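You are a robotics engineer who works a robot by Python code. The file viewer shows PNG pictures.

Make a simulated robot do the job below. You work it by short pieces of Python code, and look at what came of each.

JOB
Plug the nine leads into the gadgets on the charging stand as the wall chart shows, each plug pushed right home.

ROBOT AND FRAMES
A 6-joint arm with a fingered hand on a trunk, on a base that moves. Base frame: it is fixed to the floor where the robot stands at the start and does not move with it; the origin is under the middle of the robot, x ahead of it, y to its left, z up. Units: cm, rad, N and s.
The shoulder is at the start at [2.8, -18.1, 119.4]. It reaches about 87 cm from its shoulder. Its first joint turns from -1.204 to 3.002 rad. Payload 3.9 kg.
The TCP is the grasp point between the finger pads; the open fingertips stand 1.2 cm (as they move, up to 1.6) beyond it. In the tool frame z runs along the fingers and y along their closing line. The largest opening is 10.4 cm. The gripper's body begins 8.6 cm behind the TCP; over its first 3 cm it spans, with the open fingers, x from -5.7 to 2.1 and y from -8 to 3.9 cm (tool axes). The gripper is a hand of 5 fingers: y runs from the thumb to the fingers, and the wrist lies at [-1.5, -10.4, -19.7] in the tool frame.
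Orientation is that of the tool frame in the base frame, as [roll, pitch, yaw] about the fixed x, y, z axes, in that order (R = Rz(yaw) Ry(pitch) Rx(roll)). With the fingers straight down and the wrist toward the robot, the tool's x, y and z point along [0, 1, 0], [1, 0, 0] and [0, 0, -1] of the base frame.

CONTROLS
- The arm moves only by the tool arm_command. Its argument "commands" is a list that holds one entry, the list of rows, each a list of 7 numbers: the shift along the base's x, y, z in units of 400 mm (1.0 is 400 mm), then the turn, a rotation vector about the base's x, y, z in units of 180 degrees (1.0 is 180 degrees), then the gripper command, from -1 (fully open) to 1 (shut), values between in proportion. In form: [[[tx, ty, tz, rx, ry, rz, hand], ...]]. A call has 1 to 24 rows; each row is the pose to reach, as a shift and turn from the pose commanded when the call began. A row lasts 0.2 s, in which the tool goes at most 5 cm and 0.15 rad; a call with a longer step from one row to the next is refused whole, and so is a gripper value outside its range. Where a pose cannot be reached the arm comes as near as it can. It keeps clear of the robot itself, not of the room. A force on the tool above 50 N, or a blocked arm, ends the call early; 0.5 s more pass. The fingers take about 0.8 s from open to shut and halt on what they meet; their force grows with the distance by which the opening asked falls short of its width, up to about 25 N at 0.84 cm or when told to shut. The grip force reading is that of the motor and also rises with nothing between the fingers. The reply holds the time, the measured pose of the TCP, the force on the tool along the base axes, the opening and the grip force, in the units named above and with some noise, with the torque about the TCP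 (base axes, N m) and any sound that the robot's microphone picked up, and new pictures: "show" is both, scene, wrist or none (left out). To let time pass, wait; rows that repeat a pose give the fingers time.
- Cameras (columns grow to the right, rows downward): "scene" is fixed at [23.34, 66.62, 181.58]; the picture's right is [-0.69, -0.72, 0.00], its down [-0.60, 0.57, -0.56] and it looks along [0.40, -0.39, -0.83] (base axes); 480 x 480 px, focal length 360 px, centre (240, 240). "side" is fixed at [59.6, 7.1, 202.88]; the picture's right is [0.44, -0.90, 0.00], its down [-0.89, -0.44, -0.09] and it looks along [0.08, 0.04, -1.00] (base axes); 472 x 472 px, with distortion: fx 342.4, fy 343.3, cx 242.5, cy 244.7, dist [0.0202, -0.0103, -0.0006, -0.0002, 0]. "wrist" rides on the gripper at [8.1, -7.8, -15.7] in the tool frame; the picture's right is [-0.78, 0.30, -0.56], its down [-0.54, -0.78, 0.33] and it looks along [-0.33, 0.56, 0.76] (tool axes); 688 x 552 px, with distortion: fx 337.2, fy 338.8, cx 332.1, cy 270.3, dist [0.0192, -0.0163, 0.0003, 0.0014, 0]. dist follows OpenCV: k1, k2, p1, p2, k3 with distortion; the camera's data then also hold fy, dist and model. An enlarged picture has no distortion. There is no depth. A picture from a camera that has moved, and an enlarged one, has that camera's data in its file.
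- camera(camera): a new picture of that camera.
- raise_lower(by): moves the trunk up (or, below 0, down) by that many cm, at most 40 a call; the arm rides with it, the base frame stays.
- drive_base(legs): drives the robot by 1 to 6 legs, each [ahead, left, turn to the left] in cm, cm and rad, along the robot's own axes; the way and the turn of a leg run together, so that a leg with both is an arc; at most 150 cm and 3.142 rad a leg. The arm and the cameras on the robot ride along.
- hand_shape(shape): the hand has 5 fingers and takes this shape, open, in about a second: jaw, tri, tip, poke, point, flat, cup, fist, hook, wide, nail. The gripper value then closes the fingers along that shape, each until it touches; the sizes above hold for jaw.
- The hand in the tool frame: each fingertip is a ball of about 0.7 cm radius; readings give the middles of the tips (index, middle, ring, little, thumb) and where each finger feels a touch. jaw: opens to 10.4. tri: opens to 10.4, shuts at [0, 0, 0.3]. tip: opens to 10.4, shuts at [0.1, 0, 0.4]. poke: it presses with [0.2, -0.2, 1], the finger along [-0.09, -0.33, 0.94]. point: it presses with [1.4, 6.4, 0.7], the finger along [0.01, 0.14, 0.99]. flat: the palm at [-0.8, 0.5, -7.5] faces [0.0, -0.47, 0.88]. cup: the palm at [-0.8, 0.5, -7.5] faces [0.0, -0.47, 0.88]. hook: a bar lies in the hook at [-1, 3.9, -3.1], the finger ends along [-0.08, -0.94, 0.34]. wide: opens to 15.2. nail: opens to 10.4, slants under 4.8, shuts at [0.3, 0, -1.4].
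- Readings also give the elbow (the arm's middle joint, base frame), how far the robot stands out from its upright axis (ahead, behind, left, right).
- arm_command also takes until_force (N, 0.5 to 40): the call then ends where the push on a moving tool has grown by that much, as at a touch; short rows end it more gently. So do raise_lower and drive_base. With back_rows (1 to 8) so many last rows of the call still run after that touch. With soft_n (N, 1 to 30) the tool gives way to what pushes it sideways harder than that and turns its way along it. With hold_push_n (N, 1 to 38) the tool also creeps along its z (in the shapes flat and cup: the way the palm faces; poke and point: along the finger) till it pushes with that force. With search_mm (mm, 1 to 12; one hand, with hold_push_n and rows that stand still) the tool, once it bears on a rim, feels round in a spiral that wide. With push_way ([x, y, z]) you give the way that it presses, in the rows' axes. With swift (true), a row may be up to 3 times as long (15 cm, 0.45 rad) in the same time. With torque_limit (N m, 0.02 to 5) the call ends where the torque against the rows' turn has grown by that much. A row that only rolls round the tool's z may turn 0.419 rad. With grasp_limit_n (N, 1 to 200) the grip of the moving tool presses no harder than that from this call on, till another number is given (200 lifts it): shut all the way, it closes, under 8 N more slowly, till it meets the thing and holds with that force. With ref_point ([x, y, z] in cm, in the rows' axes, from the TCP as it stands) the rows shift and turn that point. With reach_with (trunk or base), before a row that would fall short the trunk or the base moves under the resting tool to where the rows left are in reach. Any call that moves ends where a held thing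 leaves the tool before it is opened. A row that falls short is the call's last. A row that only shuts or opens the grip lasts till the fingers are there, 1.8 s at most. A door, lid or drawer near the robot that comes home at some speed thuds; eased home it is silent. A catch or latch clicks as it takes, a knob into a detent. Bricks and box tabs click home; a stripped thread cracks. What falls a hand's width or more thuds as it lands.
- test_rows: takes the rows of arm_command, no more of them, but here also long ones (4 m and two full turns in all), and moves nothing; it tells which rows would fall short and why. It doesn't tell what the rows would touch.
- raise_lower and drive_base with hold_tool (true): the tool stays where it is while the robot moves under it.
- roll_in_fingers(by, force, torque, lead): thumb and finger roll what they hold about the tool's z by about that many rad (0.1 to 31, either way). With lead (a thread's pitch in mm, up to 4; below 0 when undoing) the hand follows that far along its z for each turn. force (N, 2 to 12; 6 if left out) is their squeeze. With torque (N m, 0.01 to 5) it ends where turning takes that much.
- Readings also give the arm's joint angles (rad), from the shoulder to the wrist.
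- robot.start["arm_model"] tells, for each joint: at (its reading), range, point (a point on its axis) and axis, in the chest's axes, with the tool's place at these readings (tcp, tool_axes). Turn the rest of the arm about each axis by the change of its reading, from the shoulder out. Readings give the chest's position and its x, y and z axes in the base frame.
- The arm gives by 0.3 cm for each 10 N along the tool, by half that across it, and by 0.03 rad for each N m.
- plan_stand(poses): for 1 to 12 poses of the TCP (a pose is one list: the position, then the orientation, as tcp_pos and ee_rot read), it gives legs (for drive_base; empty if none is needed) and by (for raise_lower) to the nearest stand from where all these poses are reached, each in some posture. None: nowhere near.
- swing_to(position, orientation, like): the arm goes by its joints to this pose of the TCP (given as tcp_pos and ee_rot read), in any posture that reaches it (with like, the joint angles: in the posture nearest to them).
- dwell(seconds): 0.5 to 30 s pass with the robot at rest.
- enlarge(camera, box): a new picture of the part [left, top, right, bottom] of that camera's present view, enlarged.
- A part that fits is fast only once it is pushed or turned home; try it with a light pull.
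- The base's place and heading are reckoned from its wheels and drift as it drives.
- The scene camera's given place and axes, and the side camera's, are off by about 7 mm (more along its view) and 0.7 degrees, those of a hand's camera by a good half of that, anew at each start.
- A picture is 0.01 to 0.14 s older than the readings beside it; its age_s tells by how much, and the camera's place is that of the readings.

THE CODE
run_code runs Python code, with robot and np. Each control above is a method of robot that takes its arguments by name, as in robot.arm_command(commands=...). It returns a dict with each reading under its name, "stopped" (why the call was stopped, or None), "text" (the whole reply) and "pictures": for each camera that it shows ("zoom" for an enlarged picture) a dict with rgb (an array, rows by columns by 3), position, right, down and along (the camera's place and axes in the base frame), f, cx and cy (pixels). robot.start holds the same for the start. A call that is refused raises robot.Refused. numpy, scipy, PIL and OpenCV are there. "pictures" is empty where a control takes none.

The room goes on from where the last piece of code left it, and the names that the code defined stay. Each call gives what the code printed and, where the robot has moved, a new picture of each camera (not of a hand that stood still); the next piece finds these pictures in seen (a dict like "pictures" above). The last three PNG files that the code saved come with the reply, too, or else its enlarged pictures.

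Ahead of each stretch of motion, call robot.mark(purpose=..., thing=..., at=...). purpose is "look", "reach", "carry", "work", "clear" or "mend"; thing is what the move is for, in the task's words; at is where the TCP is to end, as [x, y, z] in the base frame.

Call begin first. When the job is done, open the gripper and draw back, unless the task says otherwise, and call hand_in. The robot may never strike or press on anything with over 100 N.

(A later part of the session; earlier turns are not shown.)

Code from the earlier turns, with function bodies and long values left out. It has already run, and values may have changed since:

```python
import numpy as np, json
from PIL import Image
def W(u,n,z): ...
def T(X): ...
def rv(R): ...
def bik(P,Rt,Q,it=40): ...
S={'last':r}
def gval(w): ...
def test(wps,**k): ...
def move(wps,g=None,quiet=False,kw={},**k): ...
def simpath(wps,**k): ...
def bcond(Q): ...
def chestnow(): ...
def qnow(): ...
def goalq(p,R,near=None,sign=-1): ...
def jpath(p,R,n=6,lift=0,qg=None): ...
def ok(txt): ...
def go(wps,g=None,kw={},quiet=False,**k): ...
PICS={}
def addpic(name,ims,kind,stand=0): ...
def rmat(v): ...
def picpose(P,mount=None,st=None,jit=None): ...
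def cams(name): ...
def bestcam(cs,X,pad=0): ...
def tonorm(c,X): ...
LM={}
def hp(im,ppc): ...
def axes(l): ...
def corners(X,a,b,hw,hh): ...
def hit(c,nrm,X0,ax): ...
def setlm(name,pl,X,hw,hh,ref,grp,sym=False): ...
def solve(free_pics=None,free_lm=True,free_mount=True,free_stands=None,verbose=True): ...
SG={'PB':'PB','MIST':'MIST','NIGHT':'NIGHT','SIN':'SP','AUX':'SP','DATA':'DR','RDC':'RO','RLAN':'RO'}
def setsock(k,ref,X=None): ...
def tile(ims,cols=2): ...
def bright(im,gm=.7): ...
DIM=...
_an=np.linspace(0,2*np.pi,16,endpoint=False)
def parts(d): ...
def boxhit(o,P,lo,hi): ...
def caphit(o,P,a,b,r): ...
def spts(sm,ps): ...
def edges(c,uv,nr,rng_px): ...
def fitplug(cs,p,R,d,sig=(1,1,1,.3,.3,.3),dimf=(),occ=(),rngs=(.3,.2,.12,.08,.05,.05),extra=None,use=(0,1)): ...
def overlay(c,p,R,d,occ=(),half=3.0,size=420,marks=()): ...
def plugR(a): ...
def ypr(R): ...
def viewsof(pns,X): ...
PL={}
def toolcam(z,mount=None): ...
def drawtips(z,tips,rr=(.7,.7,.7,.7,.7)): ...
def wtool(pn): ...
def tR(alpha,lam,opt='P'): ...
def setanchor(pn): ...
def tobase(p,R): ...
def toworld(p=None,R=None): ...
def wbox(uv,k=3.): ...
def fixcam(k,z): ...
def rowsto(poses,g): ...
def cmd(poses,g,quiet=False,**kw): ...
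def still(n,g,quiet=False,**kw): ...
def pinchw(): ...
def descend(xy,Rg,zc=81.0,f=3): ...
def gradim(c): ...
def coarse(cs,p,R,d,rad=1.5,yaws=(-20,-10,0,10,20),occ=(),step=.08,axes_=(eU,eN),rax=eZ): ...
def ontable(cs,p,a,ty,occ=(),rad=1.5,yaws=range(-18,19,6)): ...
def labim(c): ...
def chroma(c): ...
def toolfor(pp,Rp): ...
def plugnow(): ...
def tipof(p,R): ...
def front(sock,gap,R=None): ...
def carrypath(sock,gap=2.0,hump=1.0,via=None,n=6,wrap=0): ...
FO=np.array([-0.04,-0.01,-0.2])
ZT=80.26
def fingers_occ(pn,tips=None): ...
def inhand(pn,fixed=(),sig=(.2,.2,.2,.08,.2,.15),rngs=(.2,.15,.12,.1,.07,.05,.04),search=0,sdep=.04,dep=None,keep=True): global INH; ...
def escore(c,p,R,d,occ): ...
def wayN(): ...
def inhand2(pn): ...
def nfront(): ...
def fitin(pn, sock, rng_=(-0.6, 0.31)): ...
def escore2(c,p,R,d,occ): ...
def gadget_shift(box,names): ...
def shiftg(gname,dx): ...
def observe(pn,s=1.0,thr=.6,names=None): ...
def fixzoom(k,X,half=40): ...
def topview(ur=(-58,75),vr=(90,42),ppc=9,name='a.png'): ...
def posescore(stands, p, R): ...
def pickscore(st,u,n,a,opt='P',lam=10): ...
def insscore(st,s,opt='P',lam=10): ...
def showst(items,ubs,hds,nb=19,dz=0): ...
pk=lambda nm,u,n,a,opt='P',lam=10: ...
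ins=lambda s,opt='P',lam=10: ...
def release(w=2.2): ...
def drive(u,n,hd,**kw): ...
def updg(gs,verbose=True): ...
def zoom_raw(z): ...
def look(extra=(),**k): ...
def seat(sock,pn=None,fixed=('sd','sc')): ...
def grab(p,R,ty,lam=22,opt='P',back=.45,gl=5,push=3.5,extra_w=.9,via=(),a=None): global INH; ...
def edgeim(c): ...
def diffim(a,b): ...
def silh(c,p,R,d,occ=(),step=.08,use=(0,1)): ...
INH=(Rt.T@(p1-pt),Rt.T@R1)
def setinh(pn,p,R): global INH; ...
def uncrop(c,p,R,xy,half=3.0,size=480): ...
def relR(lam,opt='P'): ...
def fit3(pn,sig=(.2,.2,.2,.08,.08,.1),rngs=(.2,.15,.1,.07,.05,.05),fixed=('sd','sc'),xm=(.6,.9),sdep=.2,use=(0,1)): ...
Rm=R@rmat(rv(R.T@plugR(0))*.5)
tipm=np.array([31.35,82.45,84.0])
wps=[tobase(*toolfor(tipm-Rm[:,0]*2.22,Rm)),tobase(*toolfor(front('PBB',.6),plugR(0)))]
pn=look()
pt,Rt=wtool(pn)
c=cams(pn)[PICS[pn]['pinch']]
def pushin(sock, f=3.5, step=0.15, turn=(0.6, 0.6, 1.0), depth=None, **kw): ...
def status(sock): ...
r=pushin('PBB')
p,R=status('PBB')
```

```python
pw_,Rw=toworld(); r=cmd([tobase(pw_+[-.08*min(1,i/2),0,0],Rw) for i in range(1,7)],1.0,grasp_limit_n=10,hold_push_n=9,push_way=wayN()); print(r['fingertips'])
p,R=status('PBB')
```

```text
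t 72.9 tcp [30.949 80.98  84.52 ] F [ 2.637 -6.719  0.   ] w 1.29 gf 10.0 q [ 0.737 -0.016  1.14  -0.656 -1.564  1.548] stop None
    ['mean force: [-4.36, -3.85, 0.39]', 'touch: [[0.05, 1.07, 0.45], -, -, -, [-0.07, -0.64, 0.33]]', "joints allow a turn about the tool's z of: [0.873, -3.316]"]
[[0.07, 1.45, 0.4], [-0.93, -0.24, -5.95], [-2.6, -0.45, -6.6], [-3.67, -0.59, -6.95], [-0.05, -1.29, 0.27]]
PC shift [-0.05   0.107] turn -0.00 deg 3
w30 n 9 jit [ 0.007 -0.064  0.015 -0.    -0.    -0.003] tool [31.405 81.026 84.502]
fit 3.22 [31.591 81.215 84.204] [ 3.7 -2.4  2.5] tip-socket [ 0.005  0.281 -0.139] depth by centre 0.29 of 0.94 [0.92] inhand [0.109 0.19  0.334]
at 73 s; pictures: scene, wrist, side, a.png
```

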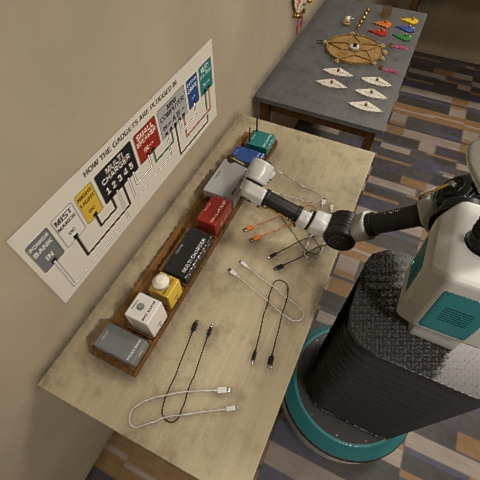

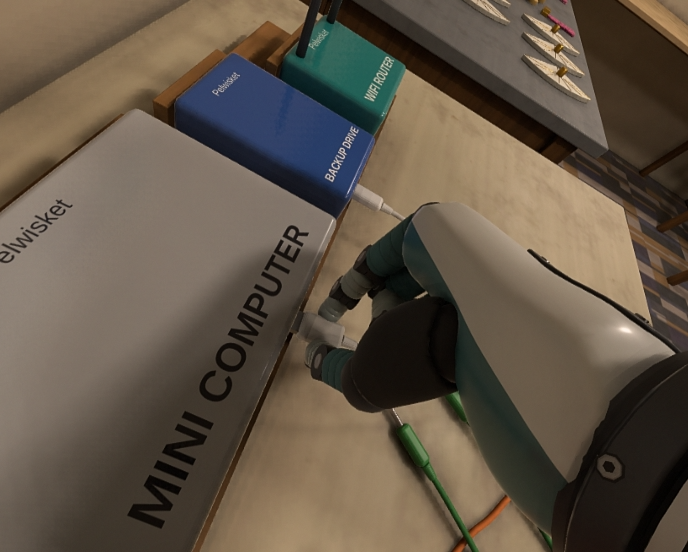

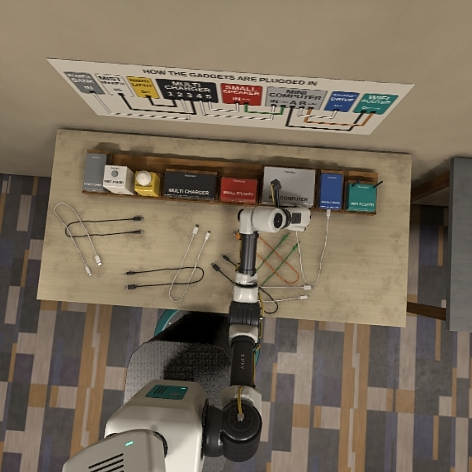

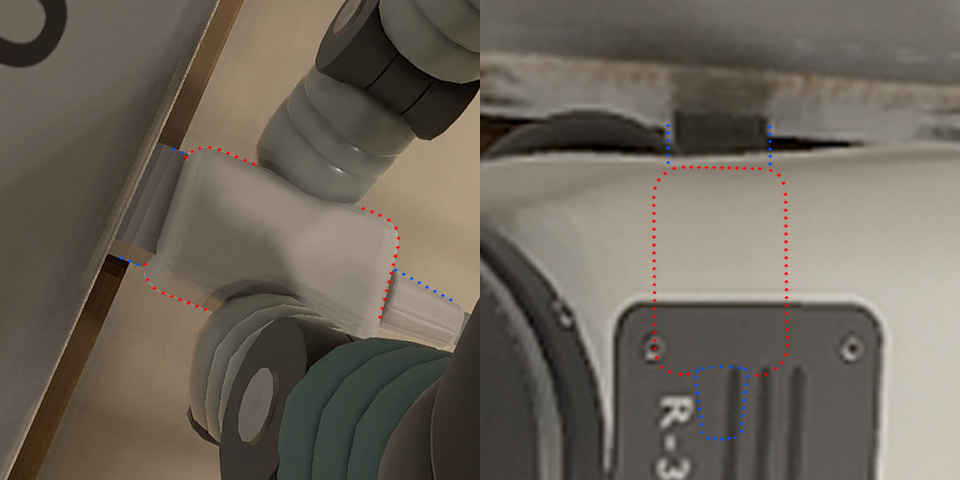

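```python
pw_,Rw=toworld(); r=cmd([tobase(pw_+[.04*min(1,i/2),0,0],Rw) for i in range(1,11)],1.0,grasp_limit_n=15,hold_push_n=16,push_way=wayN()); print(r['fingertips'])
p,R=status('PBB')
```

```text
t 75.2 tcp [30.995 81.649 84.37 ] F [  0.35  -13.126   1.2  ] w 1.25 gf 15.1 q [ 0.768 -0.014  1.082 -0.654 -1.546  1.562] stop None
    ['mean force: [-8.93, -5.22, 0.82]', 'touch: [[0.03, 1.04, 0.41], -, -, -, [-0.06, -0.62, 0.32]]', "joints allow a turn about the tool's z of: [0.873, -3.142]", 'heard: snap']
[[0.07, 1.45, 0.4], [-0.93, -0.24, -5.95], [-2.6, -0.45, -6.6], [-3.67, -0.59, -6.95], [-0.11, -1.06, 0.25]]
PC shift [-0.051  0.107] turn 0.00 deg 3
w31 n 8 jit [-0.003 -0.006  0.05   0.     0.    -0.   ] tool [31.437 81.774 84.474]
fit 3.41 [31.647 81.779 84.127] [ 4.7 -1.6  3.4] tip-socket [ 0.022  0.843 -0.185] depth by centre 0.85 of 0.94 [0.9] inhand [-0.081  0.21   0.338]
at 75 s; pictures: scene, wrist, side, a.png
```

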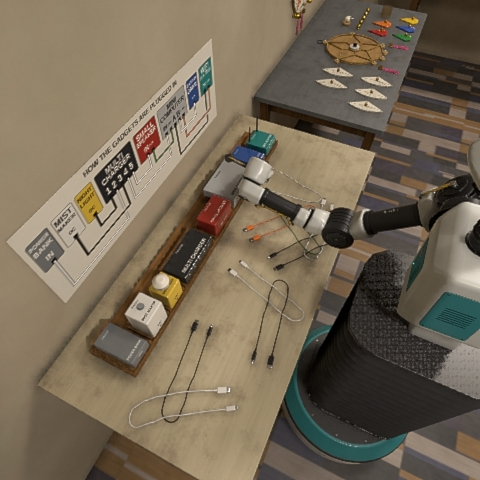

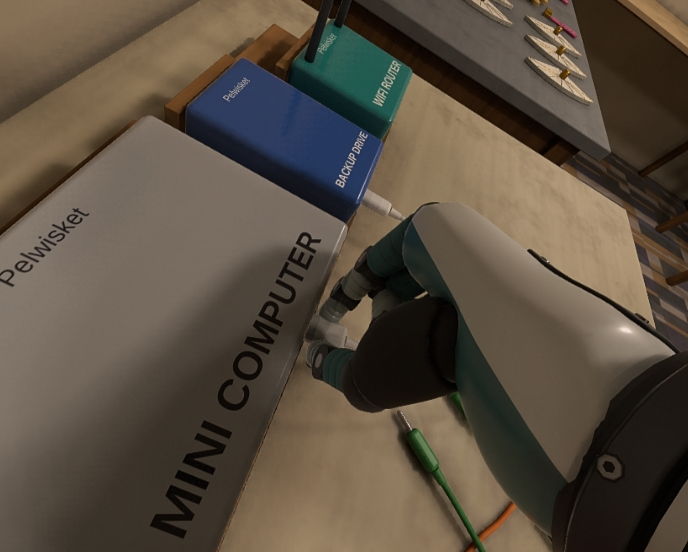

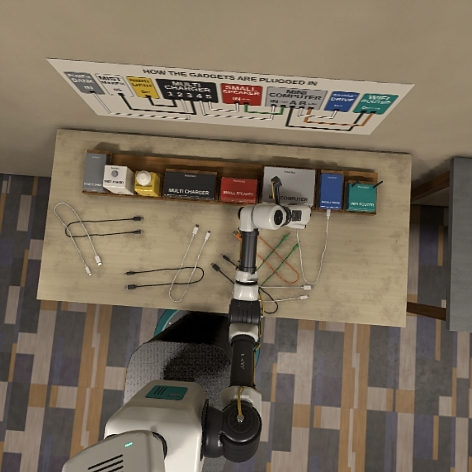

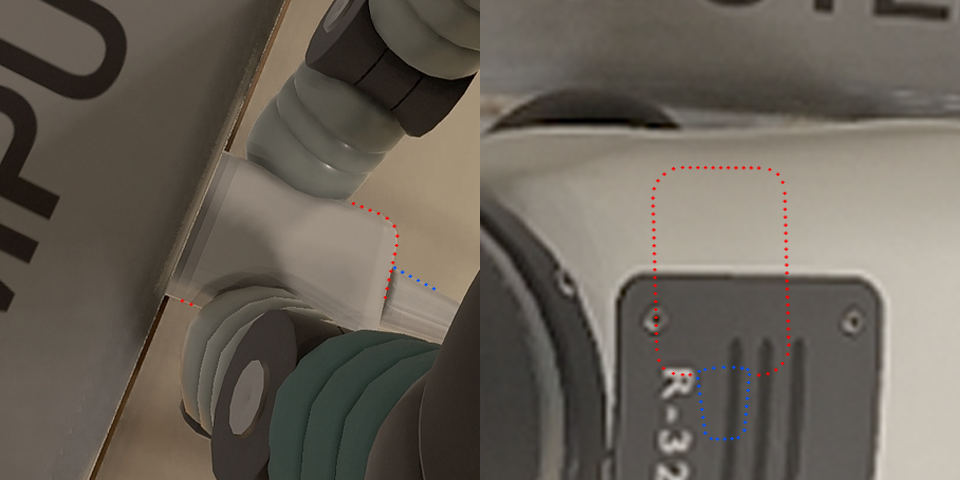

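```python
def pull(n=5):
    r=still(n,1.0,hold_push_n=2,push_way=[-x for x in wayN()],grasp_limit_n=9); return r
n0=T(S['last']['tcp_pos'])[1]; r=pull(); print('moved back',n0-T(r['tcp_pos'])[1])
p,R=status('PBB')
m,im=topview((0,74),(88,44),14,None); Image.fromarray(im).save('b.png')
```

```text
t 76.4 tcp [30.885 81.23  84.59 ] F [ 0.232  3.345 -1.4  ] w 1.14 gf 8.9 q [ 0.733 -0.016  1.152 -0.653 -1.56   1.546] stop None
    ['mean force: [-3.09, -0.95, 0.21]', 'touch: [[0.11, 0.87, 0.37], -, -, -, [0.25, -0.66, 0.22]]', "joints allow a turn about the tool's z of: [1.047, -3.316]"]
moved back 0.41874098427653905
PC shift [-0.06   0.046] turn -0.24 deg 3
w32 n 9 jit [-0.003 -0.091 -0.028 -0.     0.    -0.   ] tool [31.247 81.27  84.519]
fit 2.12 [31.38  81.727 84.256] [2.5 0.4 3.5] tip-socket [-0.131  0.866  0.022] depth by centre 0.87 of 0.94 [0.44] inhand [0.376 0.148 0.364]
at 77 s; pictures: scene, wrist, side, a.png, b.png
```

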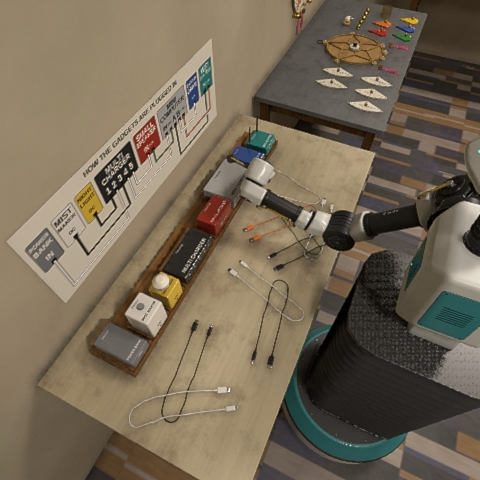

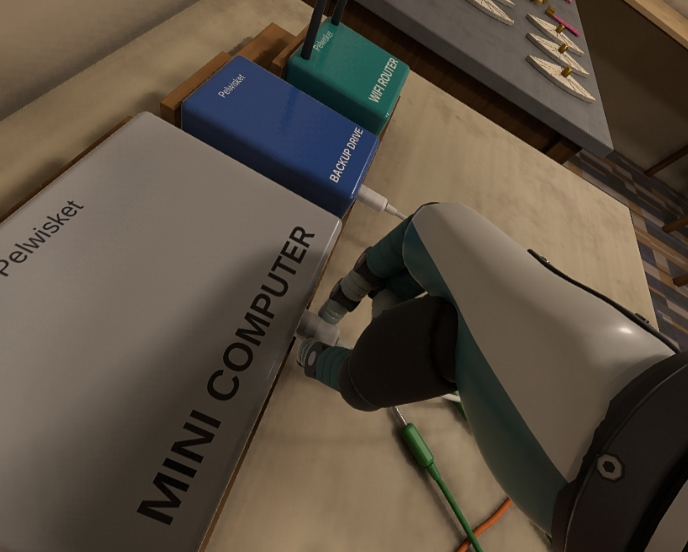

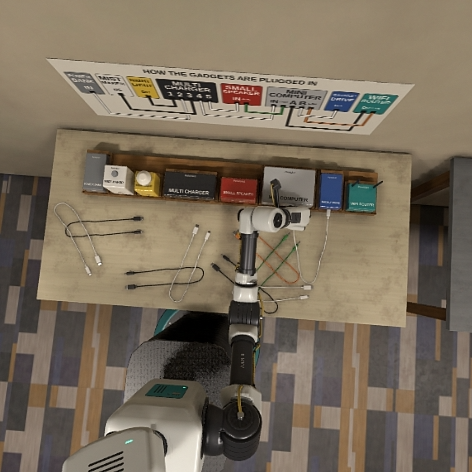

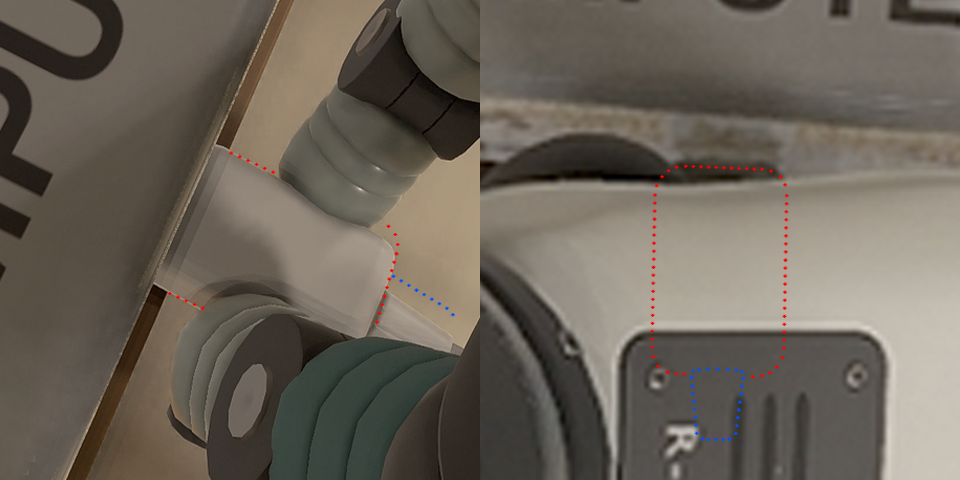

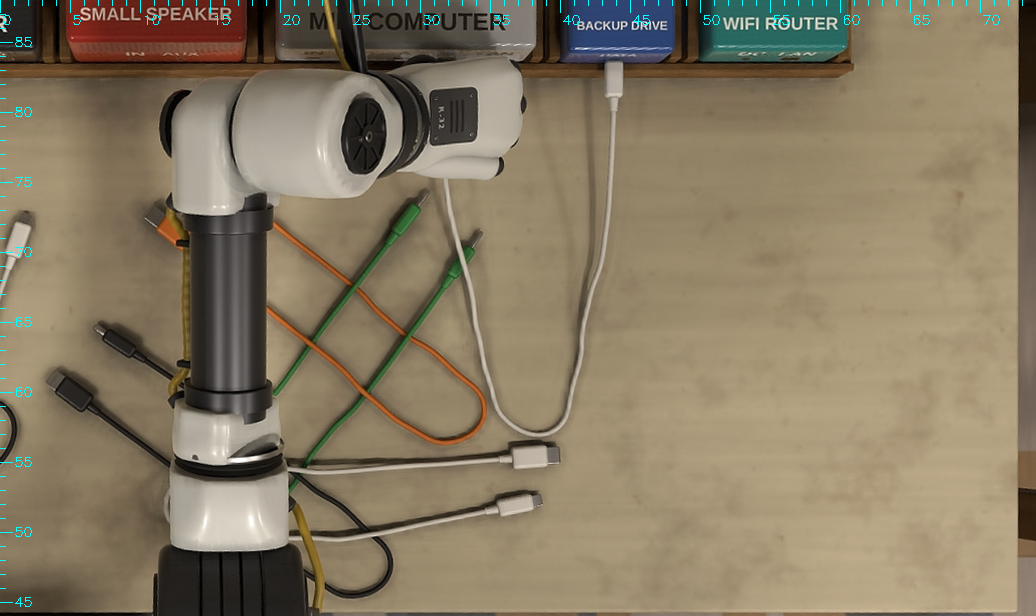

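```python
items=[pk('O2',12.5,71.5,52,'P',18),ins('RLAN','P',18),pk('O1',15.5,75.2,52,'P',18),ins('PLAN','P',18),pk('B3D',8.5,63.5,57,'P',5),ins('RDC','P',5),pk('B3A',5.3,60,52,'P',3),ins('PA','P',3)]
showst(items,np.arange(-14,7,2),(6,9,12,15,18,21),19.5,0)
showst(items,np.arange(-14,7,2),(6,9,12,15,18,21),19.5,4)
```

```text
ub -14 .. 6 nb 19.5 dz 0
    O2          >RLAN       O1          >PLAN       B3D         >RDC        B3A         >PA        
  6 899864310.. ....0245678 99999764320 88877766666 6421....... ......01345 1.......... 54443333333
  9 7889864310. ....2456778 89999976432 88776665555 56420...... ......13456 30......... 44333222222
 12 67788864310 ...13556777 78889997643 77766555444 455420..... .....134565 420........ 43322211111
 15 56678876421 ...24555566 66778999765 67665544433 444531..... ....1345654 341........ 32211110000
 18 34567777642 ..133334445 45667889986 55665443332 3344531.... ....2445554 2331....... 221100000..
 21 .2456677764 ..2110..012 .2456778898 23445433222 22334421... ...13444454 22320...... 21100......
ub -14 .. 6 nb 19.5 dz 4
    O2          >RLAN       O1          >PLAN       B3D         >RDC        B3A         >PA        
  6 999865320.. ......23456 99998765321 77889988888 7531....... ........123 20......... 34455554444
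  9 9999864320. .....134667 99999976532 78898887777 76431...... .......1234 31......... 55554444433
 12 88999864320 ....0346677 99999997653 78888777666 666420..... ......12345 531........ 55444333333
 15 77889976432 ....2456677 78899999765 78887766655 5666420.... .....024566 5420....... 54433322222
 18 56778997643 ...03455566 67788999986 66777665554 55565310... .....235566 45310...... 44332221111
 21 35667889764 ...23333444 45677899998 45566655444 445565310.. ....1345556 44531...... 43322111100
at 77 s; pictures: none, as the robot has not moved
```

```python
robot.mark(purpose='clear',thing='big white plug in MINI COMPUTER B',at=list(W(28,68,87.5)))
release(2.3); pw_,Rw=toworld()
wps=[tobase(pw_+[0,-.7,2.0],Rw),tobase(np.array([30.5,76.5,87.8]),tR(15,18)),tobase(np.array([28.,68.5,87.0]),tR(36,18))]
Q=simpath(wps); print(bcond(Q).max()); r=go(wps,gval(2.4))
robot.mark(purpose='reach',thing='orange plug for WIFI ROUTER LAN',at=list(W(12.6,71.3,81)))
r=drive(-3,19.3,16)
updg(['PC']); pn=look(extra=[[12.5,71.5,80.9],[15.5,75.2,80.9]]); ims=seat('PBB')
for k,(u,n,a) in {'O2':(12.5,71.5,52),'O1':(15.5,75.2,52)}.items():
    cs=viewsof([pn],[u,n,80.9]); p,R,d,inf=ontable(cs,[u,n],a,'L',fingers_occ(pn),rad=.8,yaws=(-4,0,4)); print(k,p,ypr(R),inf['inl']); PL[k]=(p,R,d); ims.append(overlay(cs[0],p,R,d,size=330))
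Image.fromarray(tile(ims,4)).save('a.png')
```

```text
rows 6 err 0.0000 margin 0.39 min|j6| 1.55 maxstep 0.23 end [ 0.249  0.082  2.033 -0.273 -1.601  0.965]
-0.3466405366638059
t 79.8 tcp [27.768 68.212 86.83 ] F [ 0.336 -0.239  0.2  ] w 2.18 gf 0.1 q [ 0.244  0.065  2.04  -0.297 -1.597  0.96 ] stop None
    ["joints allow a turn about the tool's z of: [0.698, -2.967]"]
base [-3.384 19.077] hd 15.9 None [0.06598058077212013, 1.568430269422583, 0.27345268031909276]
PC shift [-0.064  0.044] turn -0.29 deg 4
w33 n 31 jit [ 0.281  0.008 -0.056  0.001 -0.001 -0.006] tool [12.59  74.415 86.907]
stand [ 0.76   0.167 -0.003  0.    -0.    -0.011] 31 jit [ 0.002 -0.    -0.038  0.001 -0.001 -0.   ]
PBB gap 0.12 off [-0.084  0.024] [-2.6 -0.8 -0.8] [0.72, 0.5]
O2 [12.656 71.379 80.918] [50.8 -0.1 -3.8] [0.84]
O1 [15.522 75.08  80.909] [52. -0. -4.] [0.62]
at 81 s; pictures: scene, wrist, side, a.png
```

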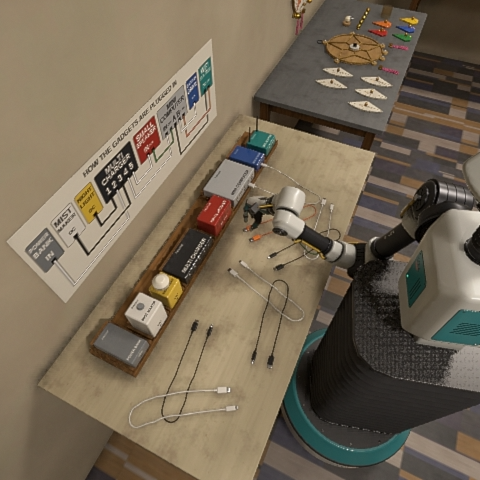

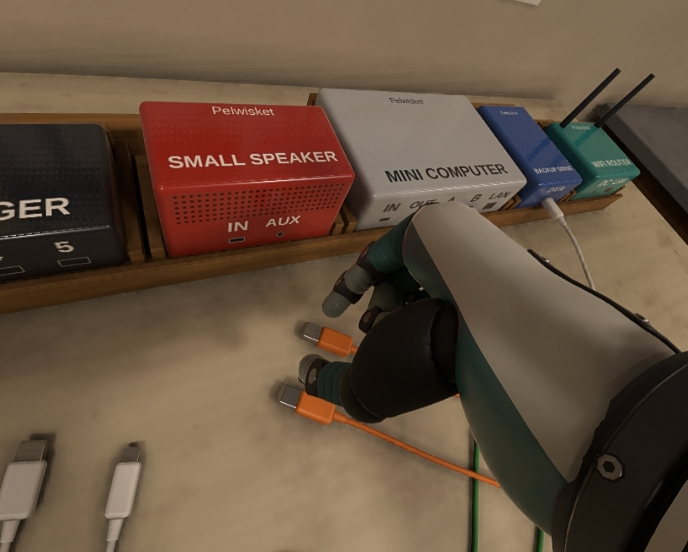

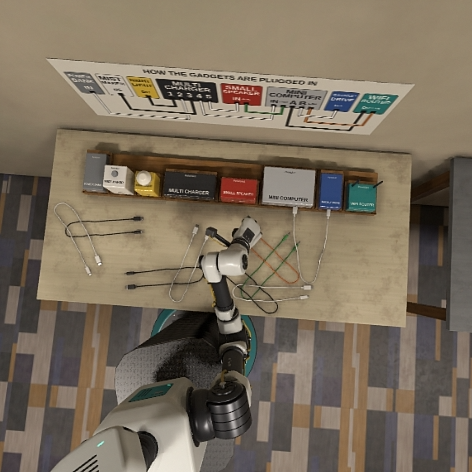

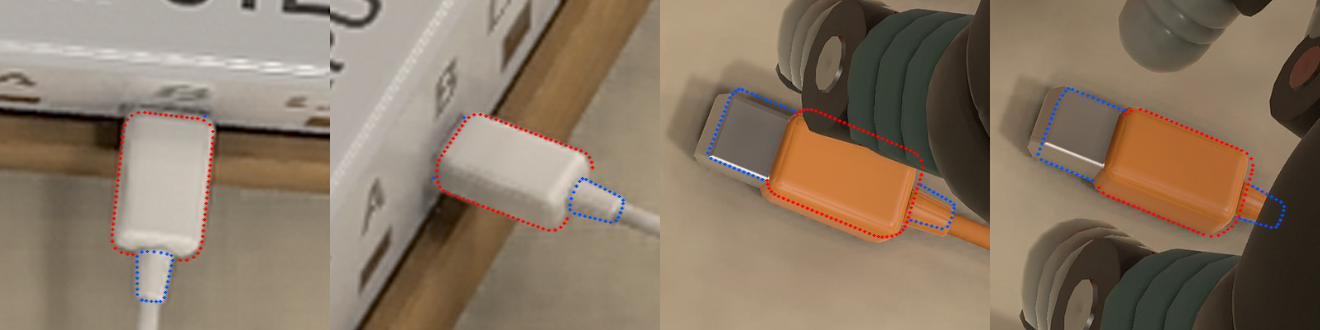

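```python
p,R,d=PL['O1']; cs=viewsof([pn,'w3','w1'],p)
d=dict(DIM['L']); d.update(h=1.4,ml=1.25,ch=.1,mh=.82,mw=1.17)
p1,R1,d1,inf=fitplug(cs[:1],np.r_[p[:2],ZT+.7],plugR(52),d,sig=(.3,.3,.03,.01,.01,.1),occ=fingers_occ(pn),dimf=('L','w','h','ml','mw','mh','ch'),rngs=(.15,.1,.08,.05,.04)); print(p1,ypr(R1),inf['inl'],{a:round(float(b),2) for a,b in d1.items()})
a=fixzoom('sd',[31.5,82.5,84.2],20); b=fixzoom('sc',[31.5,82.5,84.2],20); a2=fixzoom('sd',[43,82.5,84.2],20); b2=fixzoom('sc',[43,82.5,84.2],20)
Image.fromarray(tile([bright(x['rgb']) for x in (a,b,a2,b2)]+[overlay(cs[0],p1,R1,d1,size=470)],3)).save('a.png')
```

```text
[15.427 75.136 80.958] [52.3 -0.  -0. ] [0.83] {'L': 2.52, 'w': 1.4, 'h': 1.34, 'r': 0.28, 'ml': 1.07, 'mw': 1.16, 'mh': 0.81, 'rnd': 0.0, 'ch': 0.1}
at 81 s; pictures: a.png
```

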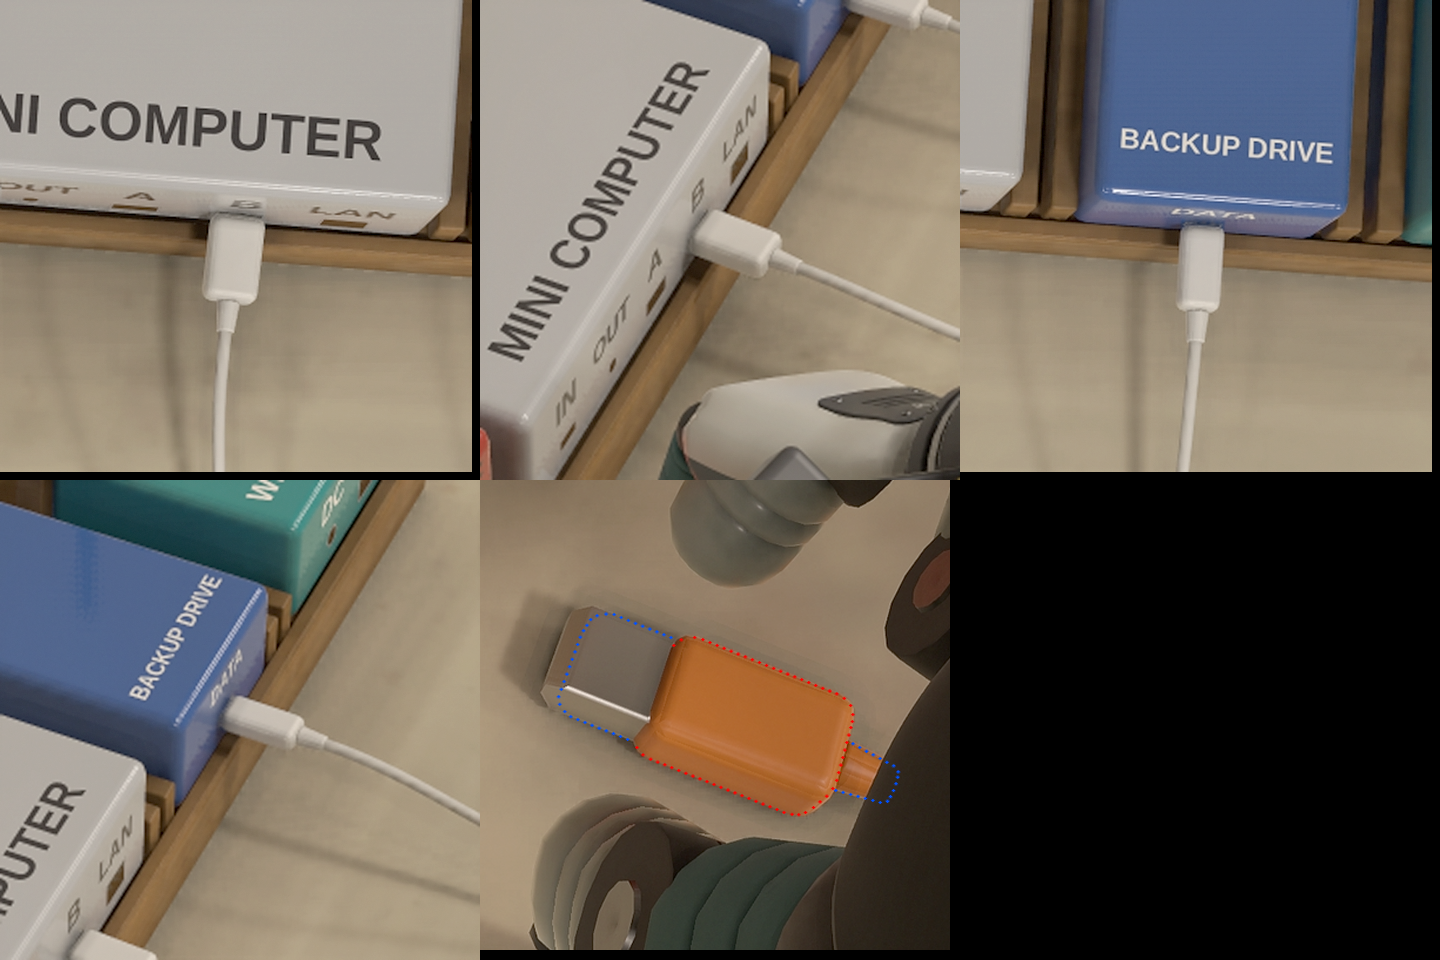

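```python
_parts0=parts
def parts(d):
    b,m,rl=_parts0(d)
    if not d['rnd']:
        m=m.copy(); k=np.zeros(len(m),bool); k[-4:]=m[-4:,2]<0; m[k,0]-=.4*(d['mh']-2*d['ch'])
        k=np.zeros(len(m),bool); k[4:8]=m[4:8,2]<0; m[k,0]=np.minimum(m[k,0],m[-4:,0].min())
    return [b,m,rl]
DIM['L'].update(L=2.55,w=1.45,h=1.32,ml=1.2,ch=.03,mh=.82,mw=1.17)
ims=[]
for ty,pn_,c_,p_,a_ in [('L',pn,cs[0],p1,52.3),('A','w20',cams('w20')[PICS['w20']['pinch']],np.array([39.93,66.05,80.69]),87.7),('C','w8',cams('w8')[PICS['w8']['pinch']],np.array([39.7,71.95,80.68]),95)]:
    p_,R_=coarse([c_],p_,plugR(a_),DIM[ty],.3,(0,),step=.04)
    p2,R2,d1,inf=fitplug([c_],p_,R_,DIM[ty],sig=(.3,.3,.03,.01,.01,.1),occ=fingers_occ(pn_),dimf=('L','w','h','ml','mw','mh'),rngs=(.12,.1,.08,.05,.04)); print(ty,p2,ypr(R2),inf['inl'],{a:round(float(b),2) for a,b in d1.items()})
    ims.append(overlay(c_,p2,R2,d1,size=440)); 
Image.fromarray(tile(ims,3)).save('a.png')
```

```text
L [15.428 75.138 80.957] [52.4  0.   0. ] [0.87] {'L': 2.53, 'w': 1.42, 'h': 1.28, 'r': 0.28, 'ml': 1.13, 'mw': 1.15, 'mh': 0.84, 'rnd': 0.0, 'ch': 0.03}
A [39.931 66.048 80.69 ] [87.7  0.1 -0. ] [0.93] {'L': 2.57, 'w': 1.6, 'h': 0.85, 'r': 0.27, 'ml': 0.92, 'mw': 1.21, 'mh': 0.43, 'rnd': 0.0, 'ch': 0.09}
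C [39.706 71.947 80.68 ] [95. -0.  0.] [0.98] {'L': 2.57, 'w': 1.23, 'h': 0.78, 'r': 0.27, 'ml': 0.68, 'mw': 0.83, 'mh': 0.24, 'rnd': 0.0, 'ch': 0.08}
at 81 s; pictures: a.png
```

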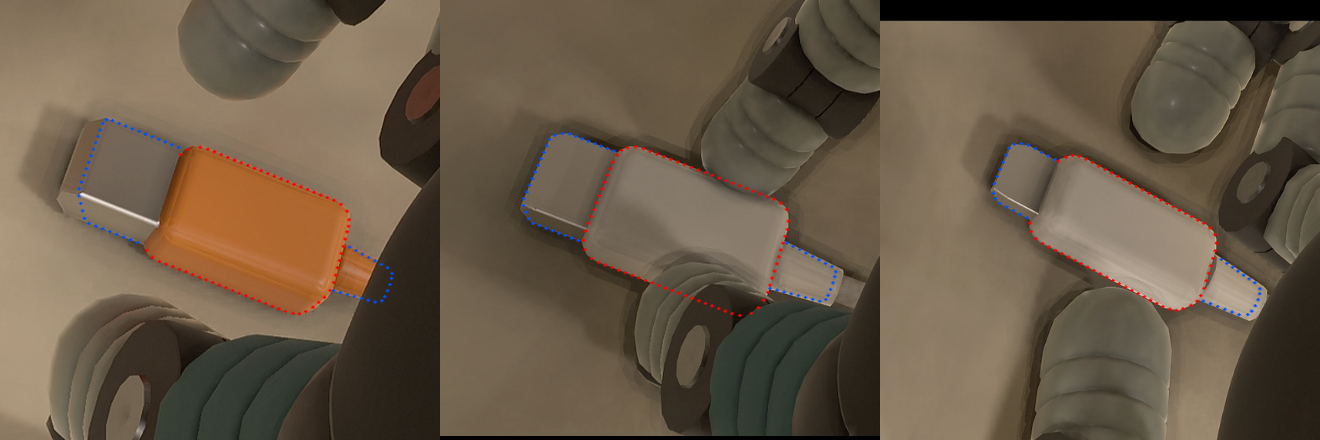

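```python
DIM['L'].update(L=2.54,w=1.43,h=1.3,ml=1.13,ch=.03,mh=.83,mw=1.16,xt=.15); DIM['A'].update(ml=.93,mw=1.21); DIM['C'].update(L=2.57,w=1.23,ml=.68,mw=.83)
def parts(d):
    b,m,rl=_parts0(d); rg=np.c_[np.cos(_an),np.sin(_an)]; x0=d['L']/2
    rl=np.vstack([np.c_[np.full(16,x),rg*r_] for x,r_ in ((-x0,d.get('r1',.34)),(-x0-.9,d.get('r2',.26)))])
    if not d['rnd']:
        m=m.copy(); k=np.zeros(len(m),bool); k[-4:]=m[-4:,2]<0; m[k,0]-=.4*(d['mh']-2*d['ch'])
        k=np.zeros(len(m),bool); k[4:8]=m[4:8,2]<0; m[k,0]=np.minimum(m[k,0],m[-4:,0].min())
    return [b,m,rl]
def tablefit(pn,p,R):
    # the pinched plug, still on the table
    pt,Rt=wtool(pn); c=cams(pn)[PICS[pn]['pinch']]; occ=fingers_occ(pn); d=DIM[S['ty']]; a=ypr(R)[0]
    p=pt+Rt@INH[0]; p[2]=ZT+d['h']/2+.02
    p,R=coarse([c],p,plugR(a),d,.45,(-9,-6,-3,0,3,6,9),step=.045)
    p,R,d,inf=fitplug([c],p,R,d,sig=(.3,.3,.03,.04,.012,.1),occ=occ,rngs=(.12,.1,.08,.05,.04)); setinh(pn,p,R); S['tabpic']=pn
    tips=np.array(S['last']['fingertips'])[[0,4]]+FO; q=(pt+tips@Rt.T-p)@R
    print('plug',p,ypr(R),inf['inl'],'inhand',INH[0],'tips in plug frame',q.ravel()); return p,R,overlay(c,p,R,d,occ,size=440,half=2.6)
p,R,d=PL['O2']; p,R,d,inf=ontable(viewsof([pn],p),p,51,'L',fingers_occ(pn),rad=.4,yaws=(-2,0,2)); print(p,ypr(R))
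r=grab(p,R,'L',lam=18,back=.35,gl=6)
pn=look(); p,R,im=tablefit(pn,p,R); Image.fromarray(im).save('a.png')
```

```text
[12.491 71.331 80.933] [51.   0.3  0.4]
rows 2 err 0.0000 margin 0.41 min|j6| 1.50 maxstep 0.07 end [ 0.099  0.058  2.076 -0.302 -1.5    0.998]
t 85.0 tcp [12.175 71.058 81.39 ] F [ 0.693 -0.7   -0.1  ] w 2.18 gf 0.2 q [ 0.073  0.038  2.04  -0.325 -1.436  1.009] stop stopped in row 8: the force on the tool changed by as much as was asked; the commanded pose now lies on the row's line, as far along as the tool got
    ["joints allow a turn about the tool's z of: [0.873, -2.967]", "stopped in row 8: the force on the tool changed by as much as was asked; the commanded pose now lies on the row's line, as far along as the tool got"]
pinch at [12.792 71.137 81.139]
t 87.2 tcp [12.073 71.044 81.12 ] F [ 0.657 -0.793  3.   ] w 1.1 gf 6.6 q [ 0.072  0.038  2.037 -0.325 -1.431  1.011] stop None
    ['mean force: [-0.86, -0.53, 3.37]', 'touch: [[0.09, 0.75, 0.38], -, -, -, [-0.15, -1.13, 0.6]]', "joints allow a turn about the tool's z of: [0.873, -2.967]"]
[[0.14, 1.26, 0.38], [-0.75, -0.27, -5.82], [-2.44, -0.54, -6.47], [-3.67, -0.54, -7.04], [0.05, -1.49, 0.34]]
w34 n 30 jit [ 0.017 -0.035  0.035 -0.     0.001  0.   ] tool [12.714 71.274 81.213]
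plug [12.473 71.334 80.933] [51.3  0.  -0.7] [0.77] inhand [ 0.127 -0.106  0.336] tips in plug frame [-0.082 -1.357  0.125 -0.164  1.394  0.164]
at 87 s; pictures: scene, wrist, side, a.png
```

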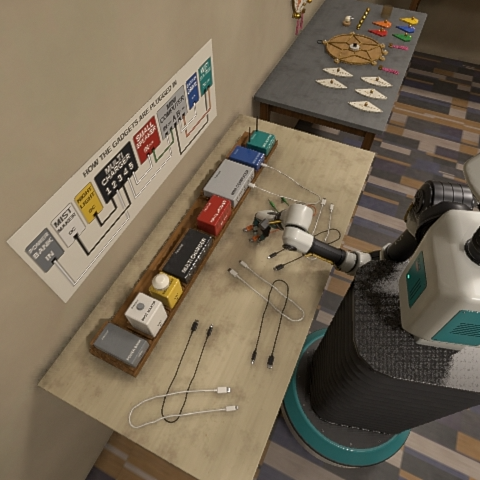

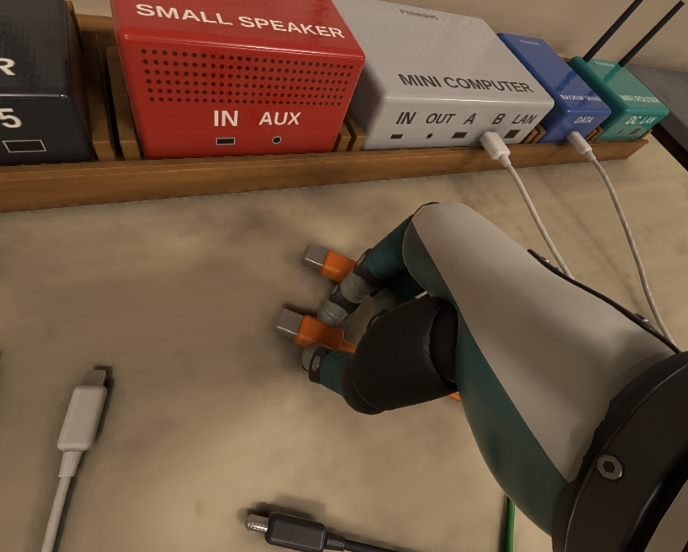

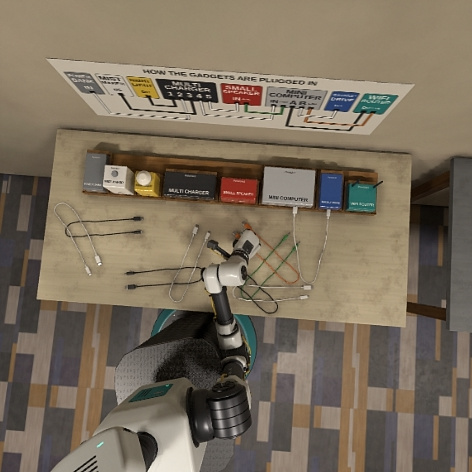

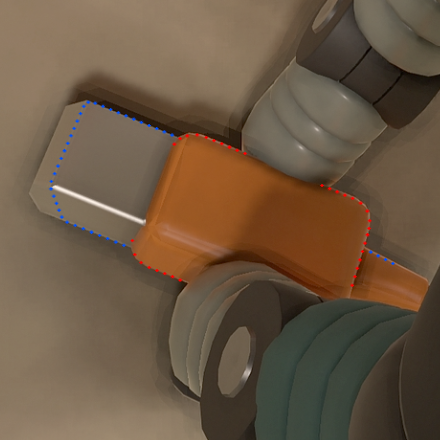

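```python
def carry(sock,gap=.8,zc=87.5,mid=None,wrap=0,nback=5.5,test_only=False):
    p,R=plugnow(); d=DIM[S['ty']]; pe=front(sock,gap+d.get('xt',0)); a0=ypr(R)[0]+wrap; Rrel=plugR(a0).T@R
    pre=pe+[0,-1.8,.5]
    if mid is None:
        m=(p+pre)/2; mid=[[m[0],min(m[1],pre[1]-1.5),zc]]
        if abs(pe[0]-p[0])>15: mid=[[p[0]+(pe[0]-p[0])*t,min(p[1]+(pre[1]-p[1])*t*.8,pe[1]-nback),zc] for t in (.3,.75)]
    pts=[p+[0,0,1.6]]+[np.array(x,float) for x in mid]+[pre,pe]
    L=np.r_[0,np.cumsum([np.linalg.norm(b-a) for a,b in zip(pts[:-2],pts[1:-1])])]; ts=list(L/L[-1])+[1]
    wps=[tobase(*toolfor(x,plugR(a0*(1-t))@rmat(rv(Rrel)*(1-t)))) for x,t in zip(pts,ts)]
    Q=simpath(wps,vmax=3.5); print('cond',bcond(Q).max())
    if test_only: print(test(wps)); return
    return go(wps,1.0,vmax=3.5)
DIM['L']['xt']=.2
robot.mark(purpose='carry',thing='orange plug to WIFI ROUTER LAN',at=list(W(55,79.3,84.5)))
r=carry('RLAN',zc=88); print(r['fingertips'])
updg(['RO','DR']); pn=look(); p,R=fit3(pn,fixed=(),sig=(.2,.2,.2,.05,.04,.1),sdep=.04); print(tipof(p,R)-LM['s_RLAN']['X'],list(PICS[pn]['obs']))
Image.fromarray(tile([diffim(S['tabpic'],pn),overlay(fixzoom('sd',p),p,R,DIM['L'],size=400),overlay(fixzoom('sc',p),p,R,DIM['L'],size=400)],3)).save('b.png')
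```

```text
rows 16 err 0.1164 margin 0.33 min|j6| 1.19 maxstep 0.30 end [ 0.346  0.903  1.15   0.214 -1.297  1.715]
cond 0.06417804126764468
Traceback (most recent call last):
  File "code83", line 16, in <module>
    r=carry('RLAN',zc=88); print(r['fingertips'])
  File "code83", line 13, in carry
    return go(wps,1.0,vmax=3.5)
  File "code27", line 6, in go
    if not t.startswith('every row'): raise Exception(t)
                                      ^^^^^^^^^^^^^^^^^^
Exception: would fall short: row 9, 10, 11, 12, 13, 14 (row 9: the arm can't take that pose from this posture; short by 1.5 cm and 0.035 rad; another posture of the arm reaches the last pose; with reach_with the robot looks for a place from which the rows are in reach)
fingertips at the last pose, as now bent (base frame): [[94.8, -22.8, 83.9], [91.8, -22.6, 89.6], [90.0, -23.0, 89.7], [88.7, -23.4, 89.9], [93.7, -20.5, 84.0]]
at 87 s; pictures: scene, wrist, side
```

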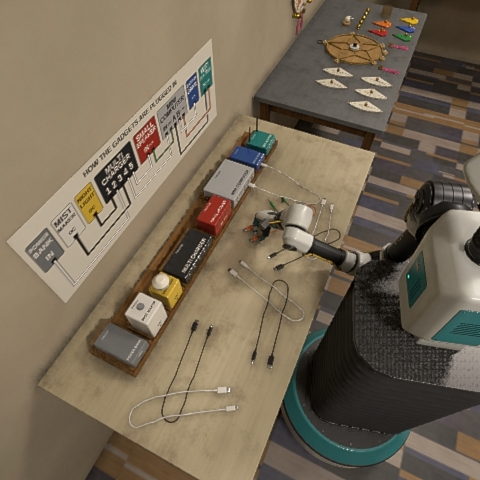

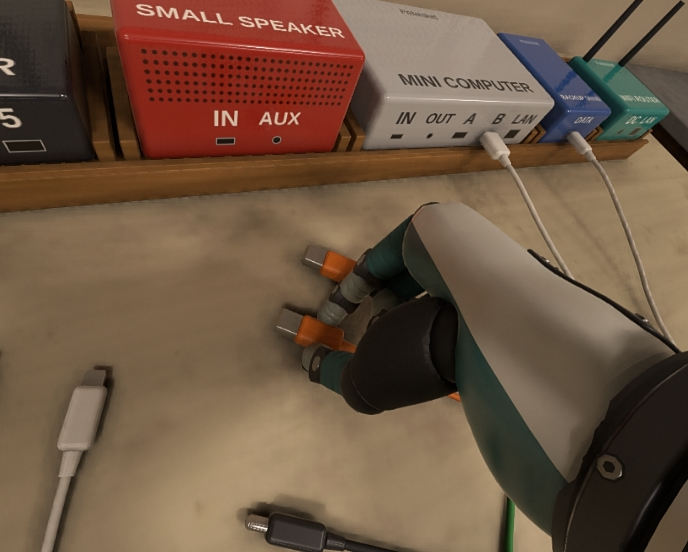

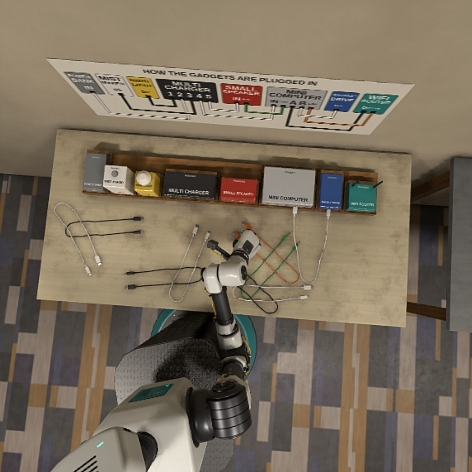

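```python
def condmap(us,ns,z,a):
    c,Rc=chestnow(); P=[];Rr=[]
    for n in ns:
        for u in us:
            pb,Rb=tobase(*toolfor([u,n,z],plugR(a))); P.append(Rc.T@(pb-c)); Rr.append(Rc.T@Rb)
    Q,e=bik(np.array(P),np.array(Rr),np.tile(np.array([.3,.5,0,1.4,0,-1.3,1.4]),(len(P),1)),50)
    v=np.where(e<3e-3,bcond(Q),np.nan).reshape(len(ns),len(us)); print('z',z,'a',a,'u',us)
    for n,row in zip(ns,v): print(n,np.round(row,2))
for z,a in ((87,0),(87,20),(85,0)): condmap([35,40,45,50,55],[80,79,77,75],z,a)
```

```text
z 87 a 0 u [35, 40, 45, 50, 55]
80 [-0.35 -0.3  -0.27 -0.24 -0.21]
79 [-0.33 -0.29 -0.25 -0.22 -0.2 ]
77 [-0.3  -0.26 -0.21 -0.18 -0.16]
75 [-0.27 -0.21 -0.16 -0.11 -0.08]
z 87 a 20 u [35, 40, 45, 50, 55]
80 [-0.29 -0.24 -0.2  -0.17 -0.16]
79 [-0.27 -0.22 -0.17 -0.14 -0.14]
77 [-0.23 -0.16 -0.07   nan   nan]
75 [-0.18 -0.06   nan   nan   nan]
z 85 a 0 u [35, 40, 45, 50, 55]
80 [-0.36 -0.32 -0.28 -0.25 -0.22]
79 [-0.35 -0.31 -0.27 -0.24 -0.21]
77 [-0.32 -0.28 -0.24 -0.2  -0.19]
75 [-0.29 -0.24 -0.19 -0.15 -0.13]
at 87 s; pictures: none, as the robot has not moved
```

```python
def carry(sock,gap=.8,zc=87.0,mid=None,wrap=0,test_only=False):
    p,R=plugnow(); d=DIM[S['ty']]; pe=front(sock,gap+d.get('xt',0)); a0=ypr(R)[0]+wrap; Rrel=plugR(a0).T@R
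    pre=pe+[0,-1.5,.4]
    if mid is None:
        m=(p+pre)/2; mid=[[m[0],min(m[1],pre[1]-1.5),zc,a0*.5]]
    pts=[np.r_[p+[0,0,1.6],a0]]+[np.array(x,float) for x in mid]+[np.r_[pre,0],np.r_[pe,0]]
    wps=[tobase(*toolfor(x[:3],plugR(x[3])@rmat(rv(Rrel)*(1 if i==0 else 0)))) for i,x in enumerate(pts)]
    Q=simpath(wps,vmax=3.5); print('cond',bcond(Q).max())
    if test_only: print(test(wps)); return
    assert bcond(Q).max()<-.04
    return go(wps,1.0,vmax=3.5)
r=carry('RLAN',mid=[[22,73,86.5,30],[36,76,87.5,8],[50,77.3,86.8,0]]); print(r['fingertips'])
updg(['RO','DR']); pn=look(); p,R=fit3(pn,fixed=(),sig=(.2,.2,.2,.05,.04,.1),sdep=.04); print(tipof(p,R)-LM['s_RLAN']['X'],list(PICS[pn]['obs']))
Image.fromarray(tile([diffim(S['tabpic'],pn),overlay(fixzoom('sd',p),p,R,DIM['L'],size=400),overlay(fixzoom('sc',p),p,R,DIM['L'],size=400)],3)).save('b.png')
```

```text
rows 15 err 0.0001 margin 0.25 min|j6| 1.30 maxstep 0.15 end [ 0.346  0.903  1.15   0.214 -1.297  1.715]
cond -0.18779887631181164
t 91.5 tcp [54.418 79.804 84.47 ] F [-0.793 -0.657 -0.7  ] w 1.02 gf 2.3 q [ 0.33   0.908  1.19   0.215 -1.328  1.723] stop None
    ['touch: [[0.14, 0.72, 0.37], -, -, -, [0.12, -0.83, 0.36]]', "joints allow a turn about the tool's z of: [0.698, -1.222]"]
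[[0.14, 1.26, 0.38], [-0.9, -0.28, -5.4], [-2.49, -0.62, -6.19], [-3.63, -0.71, -6.64], [0.1, -1.42, 0.26]]
RO shift [-0.008  0.004] turn -0.10 deg 2
DR shift [-0.088 -0.108] turn -0.01 deg 3
w35 n 3 jit [-0.016 -0.029  0.036  0.    -0.    -0.001] tool [55.282 79.429 84.398]
plug [55.175 79.707 84.124] [-3.   0.9 -1.5] tip [55.301 82.104 84.161] [0.65] inhand [ 0.181 -0.105  0.346]
[ 0.095 -0.957 -0.091] ['tRO0', 'tRO1', 'tRO2']
at 91 s; pictures: scene, wrist, side, a.png, b.png
```

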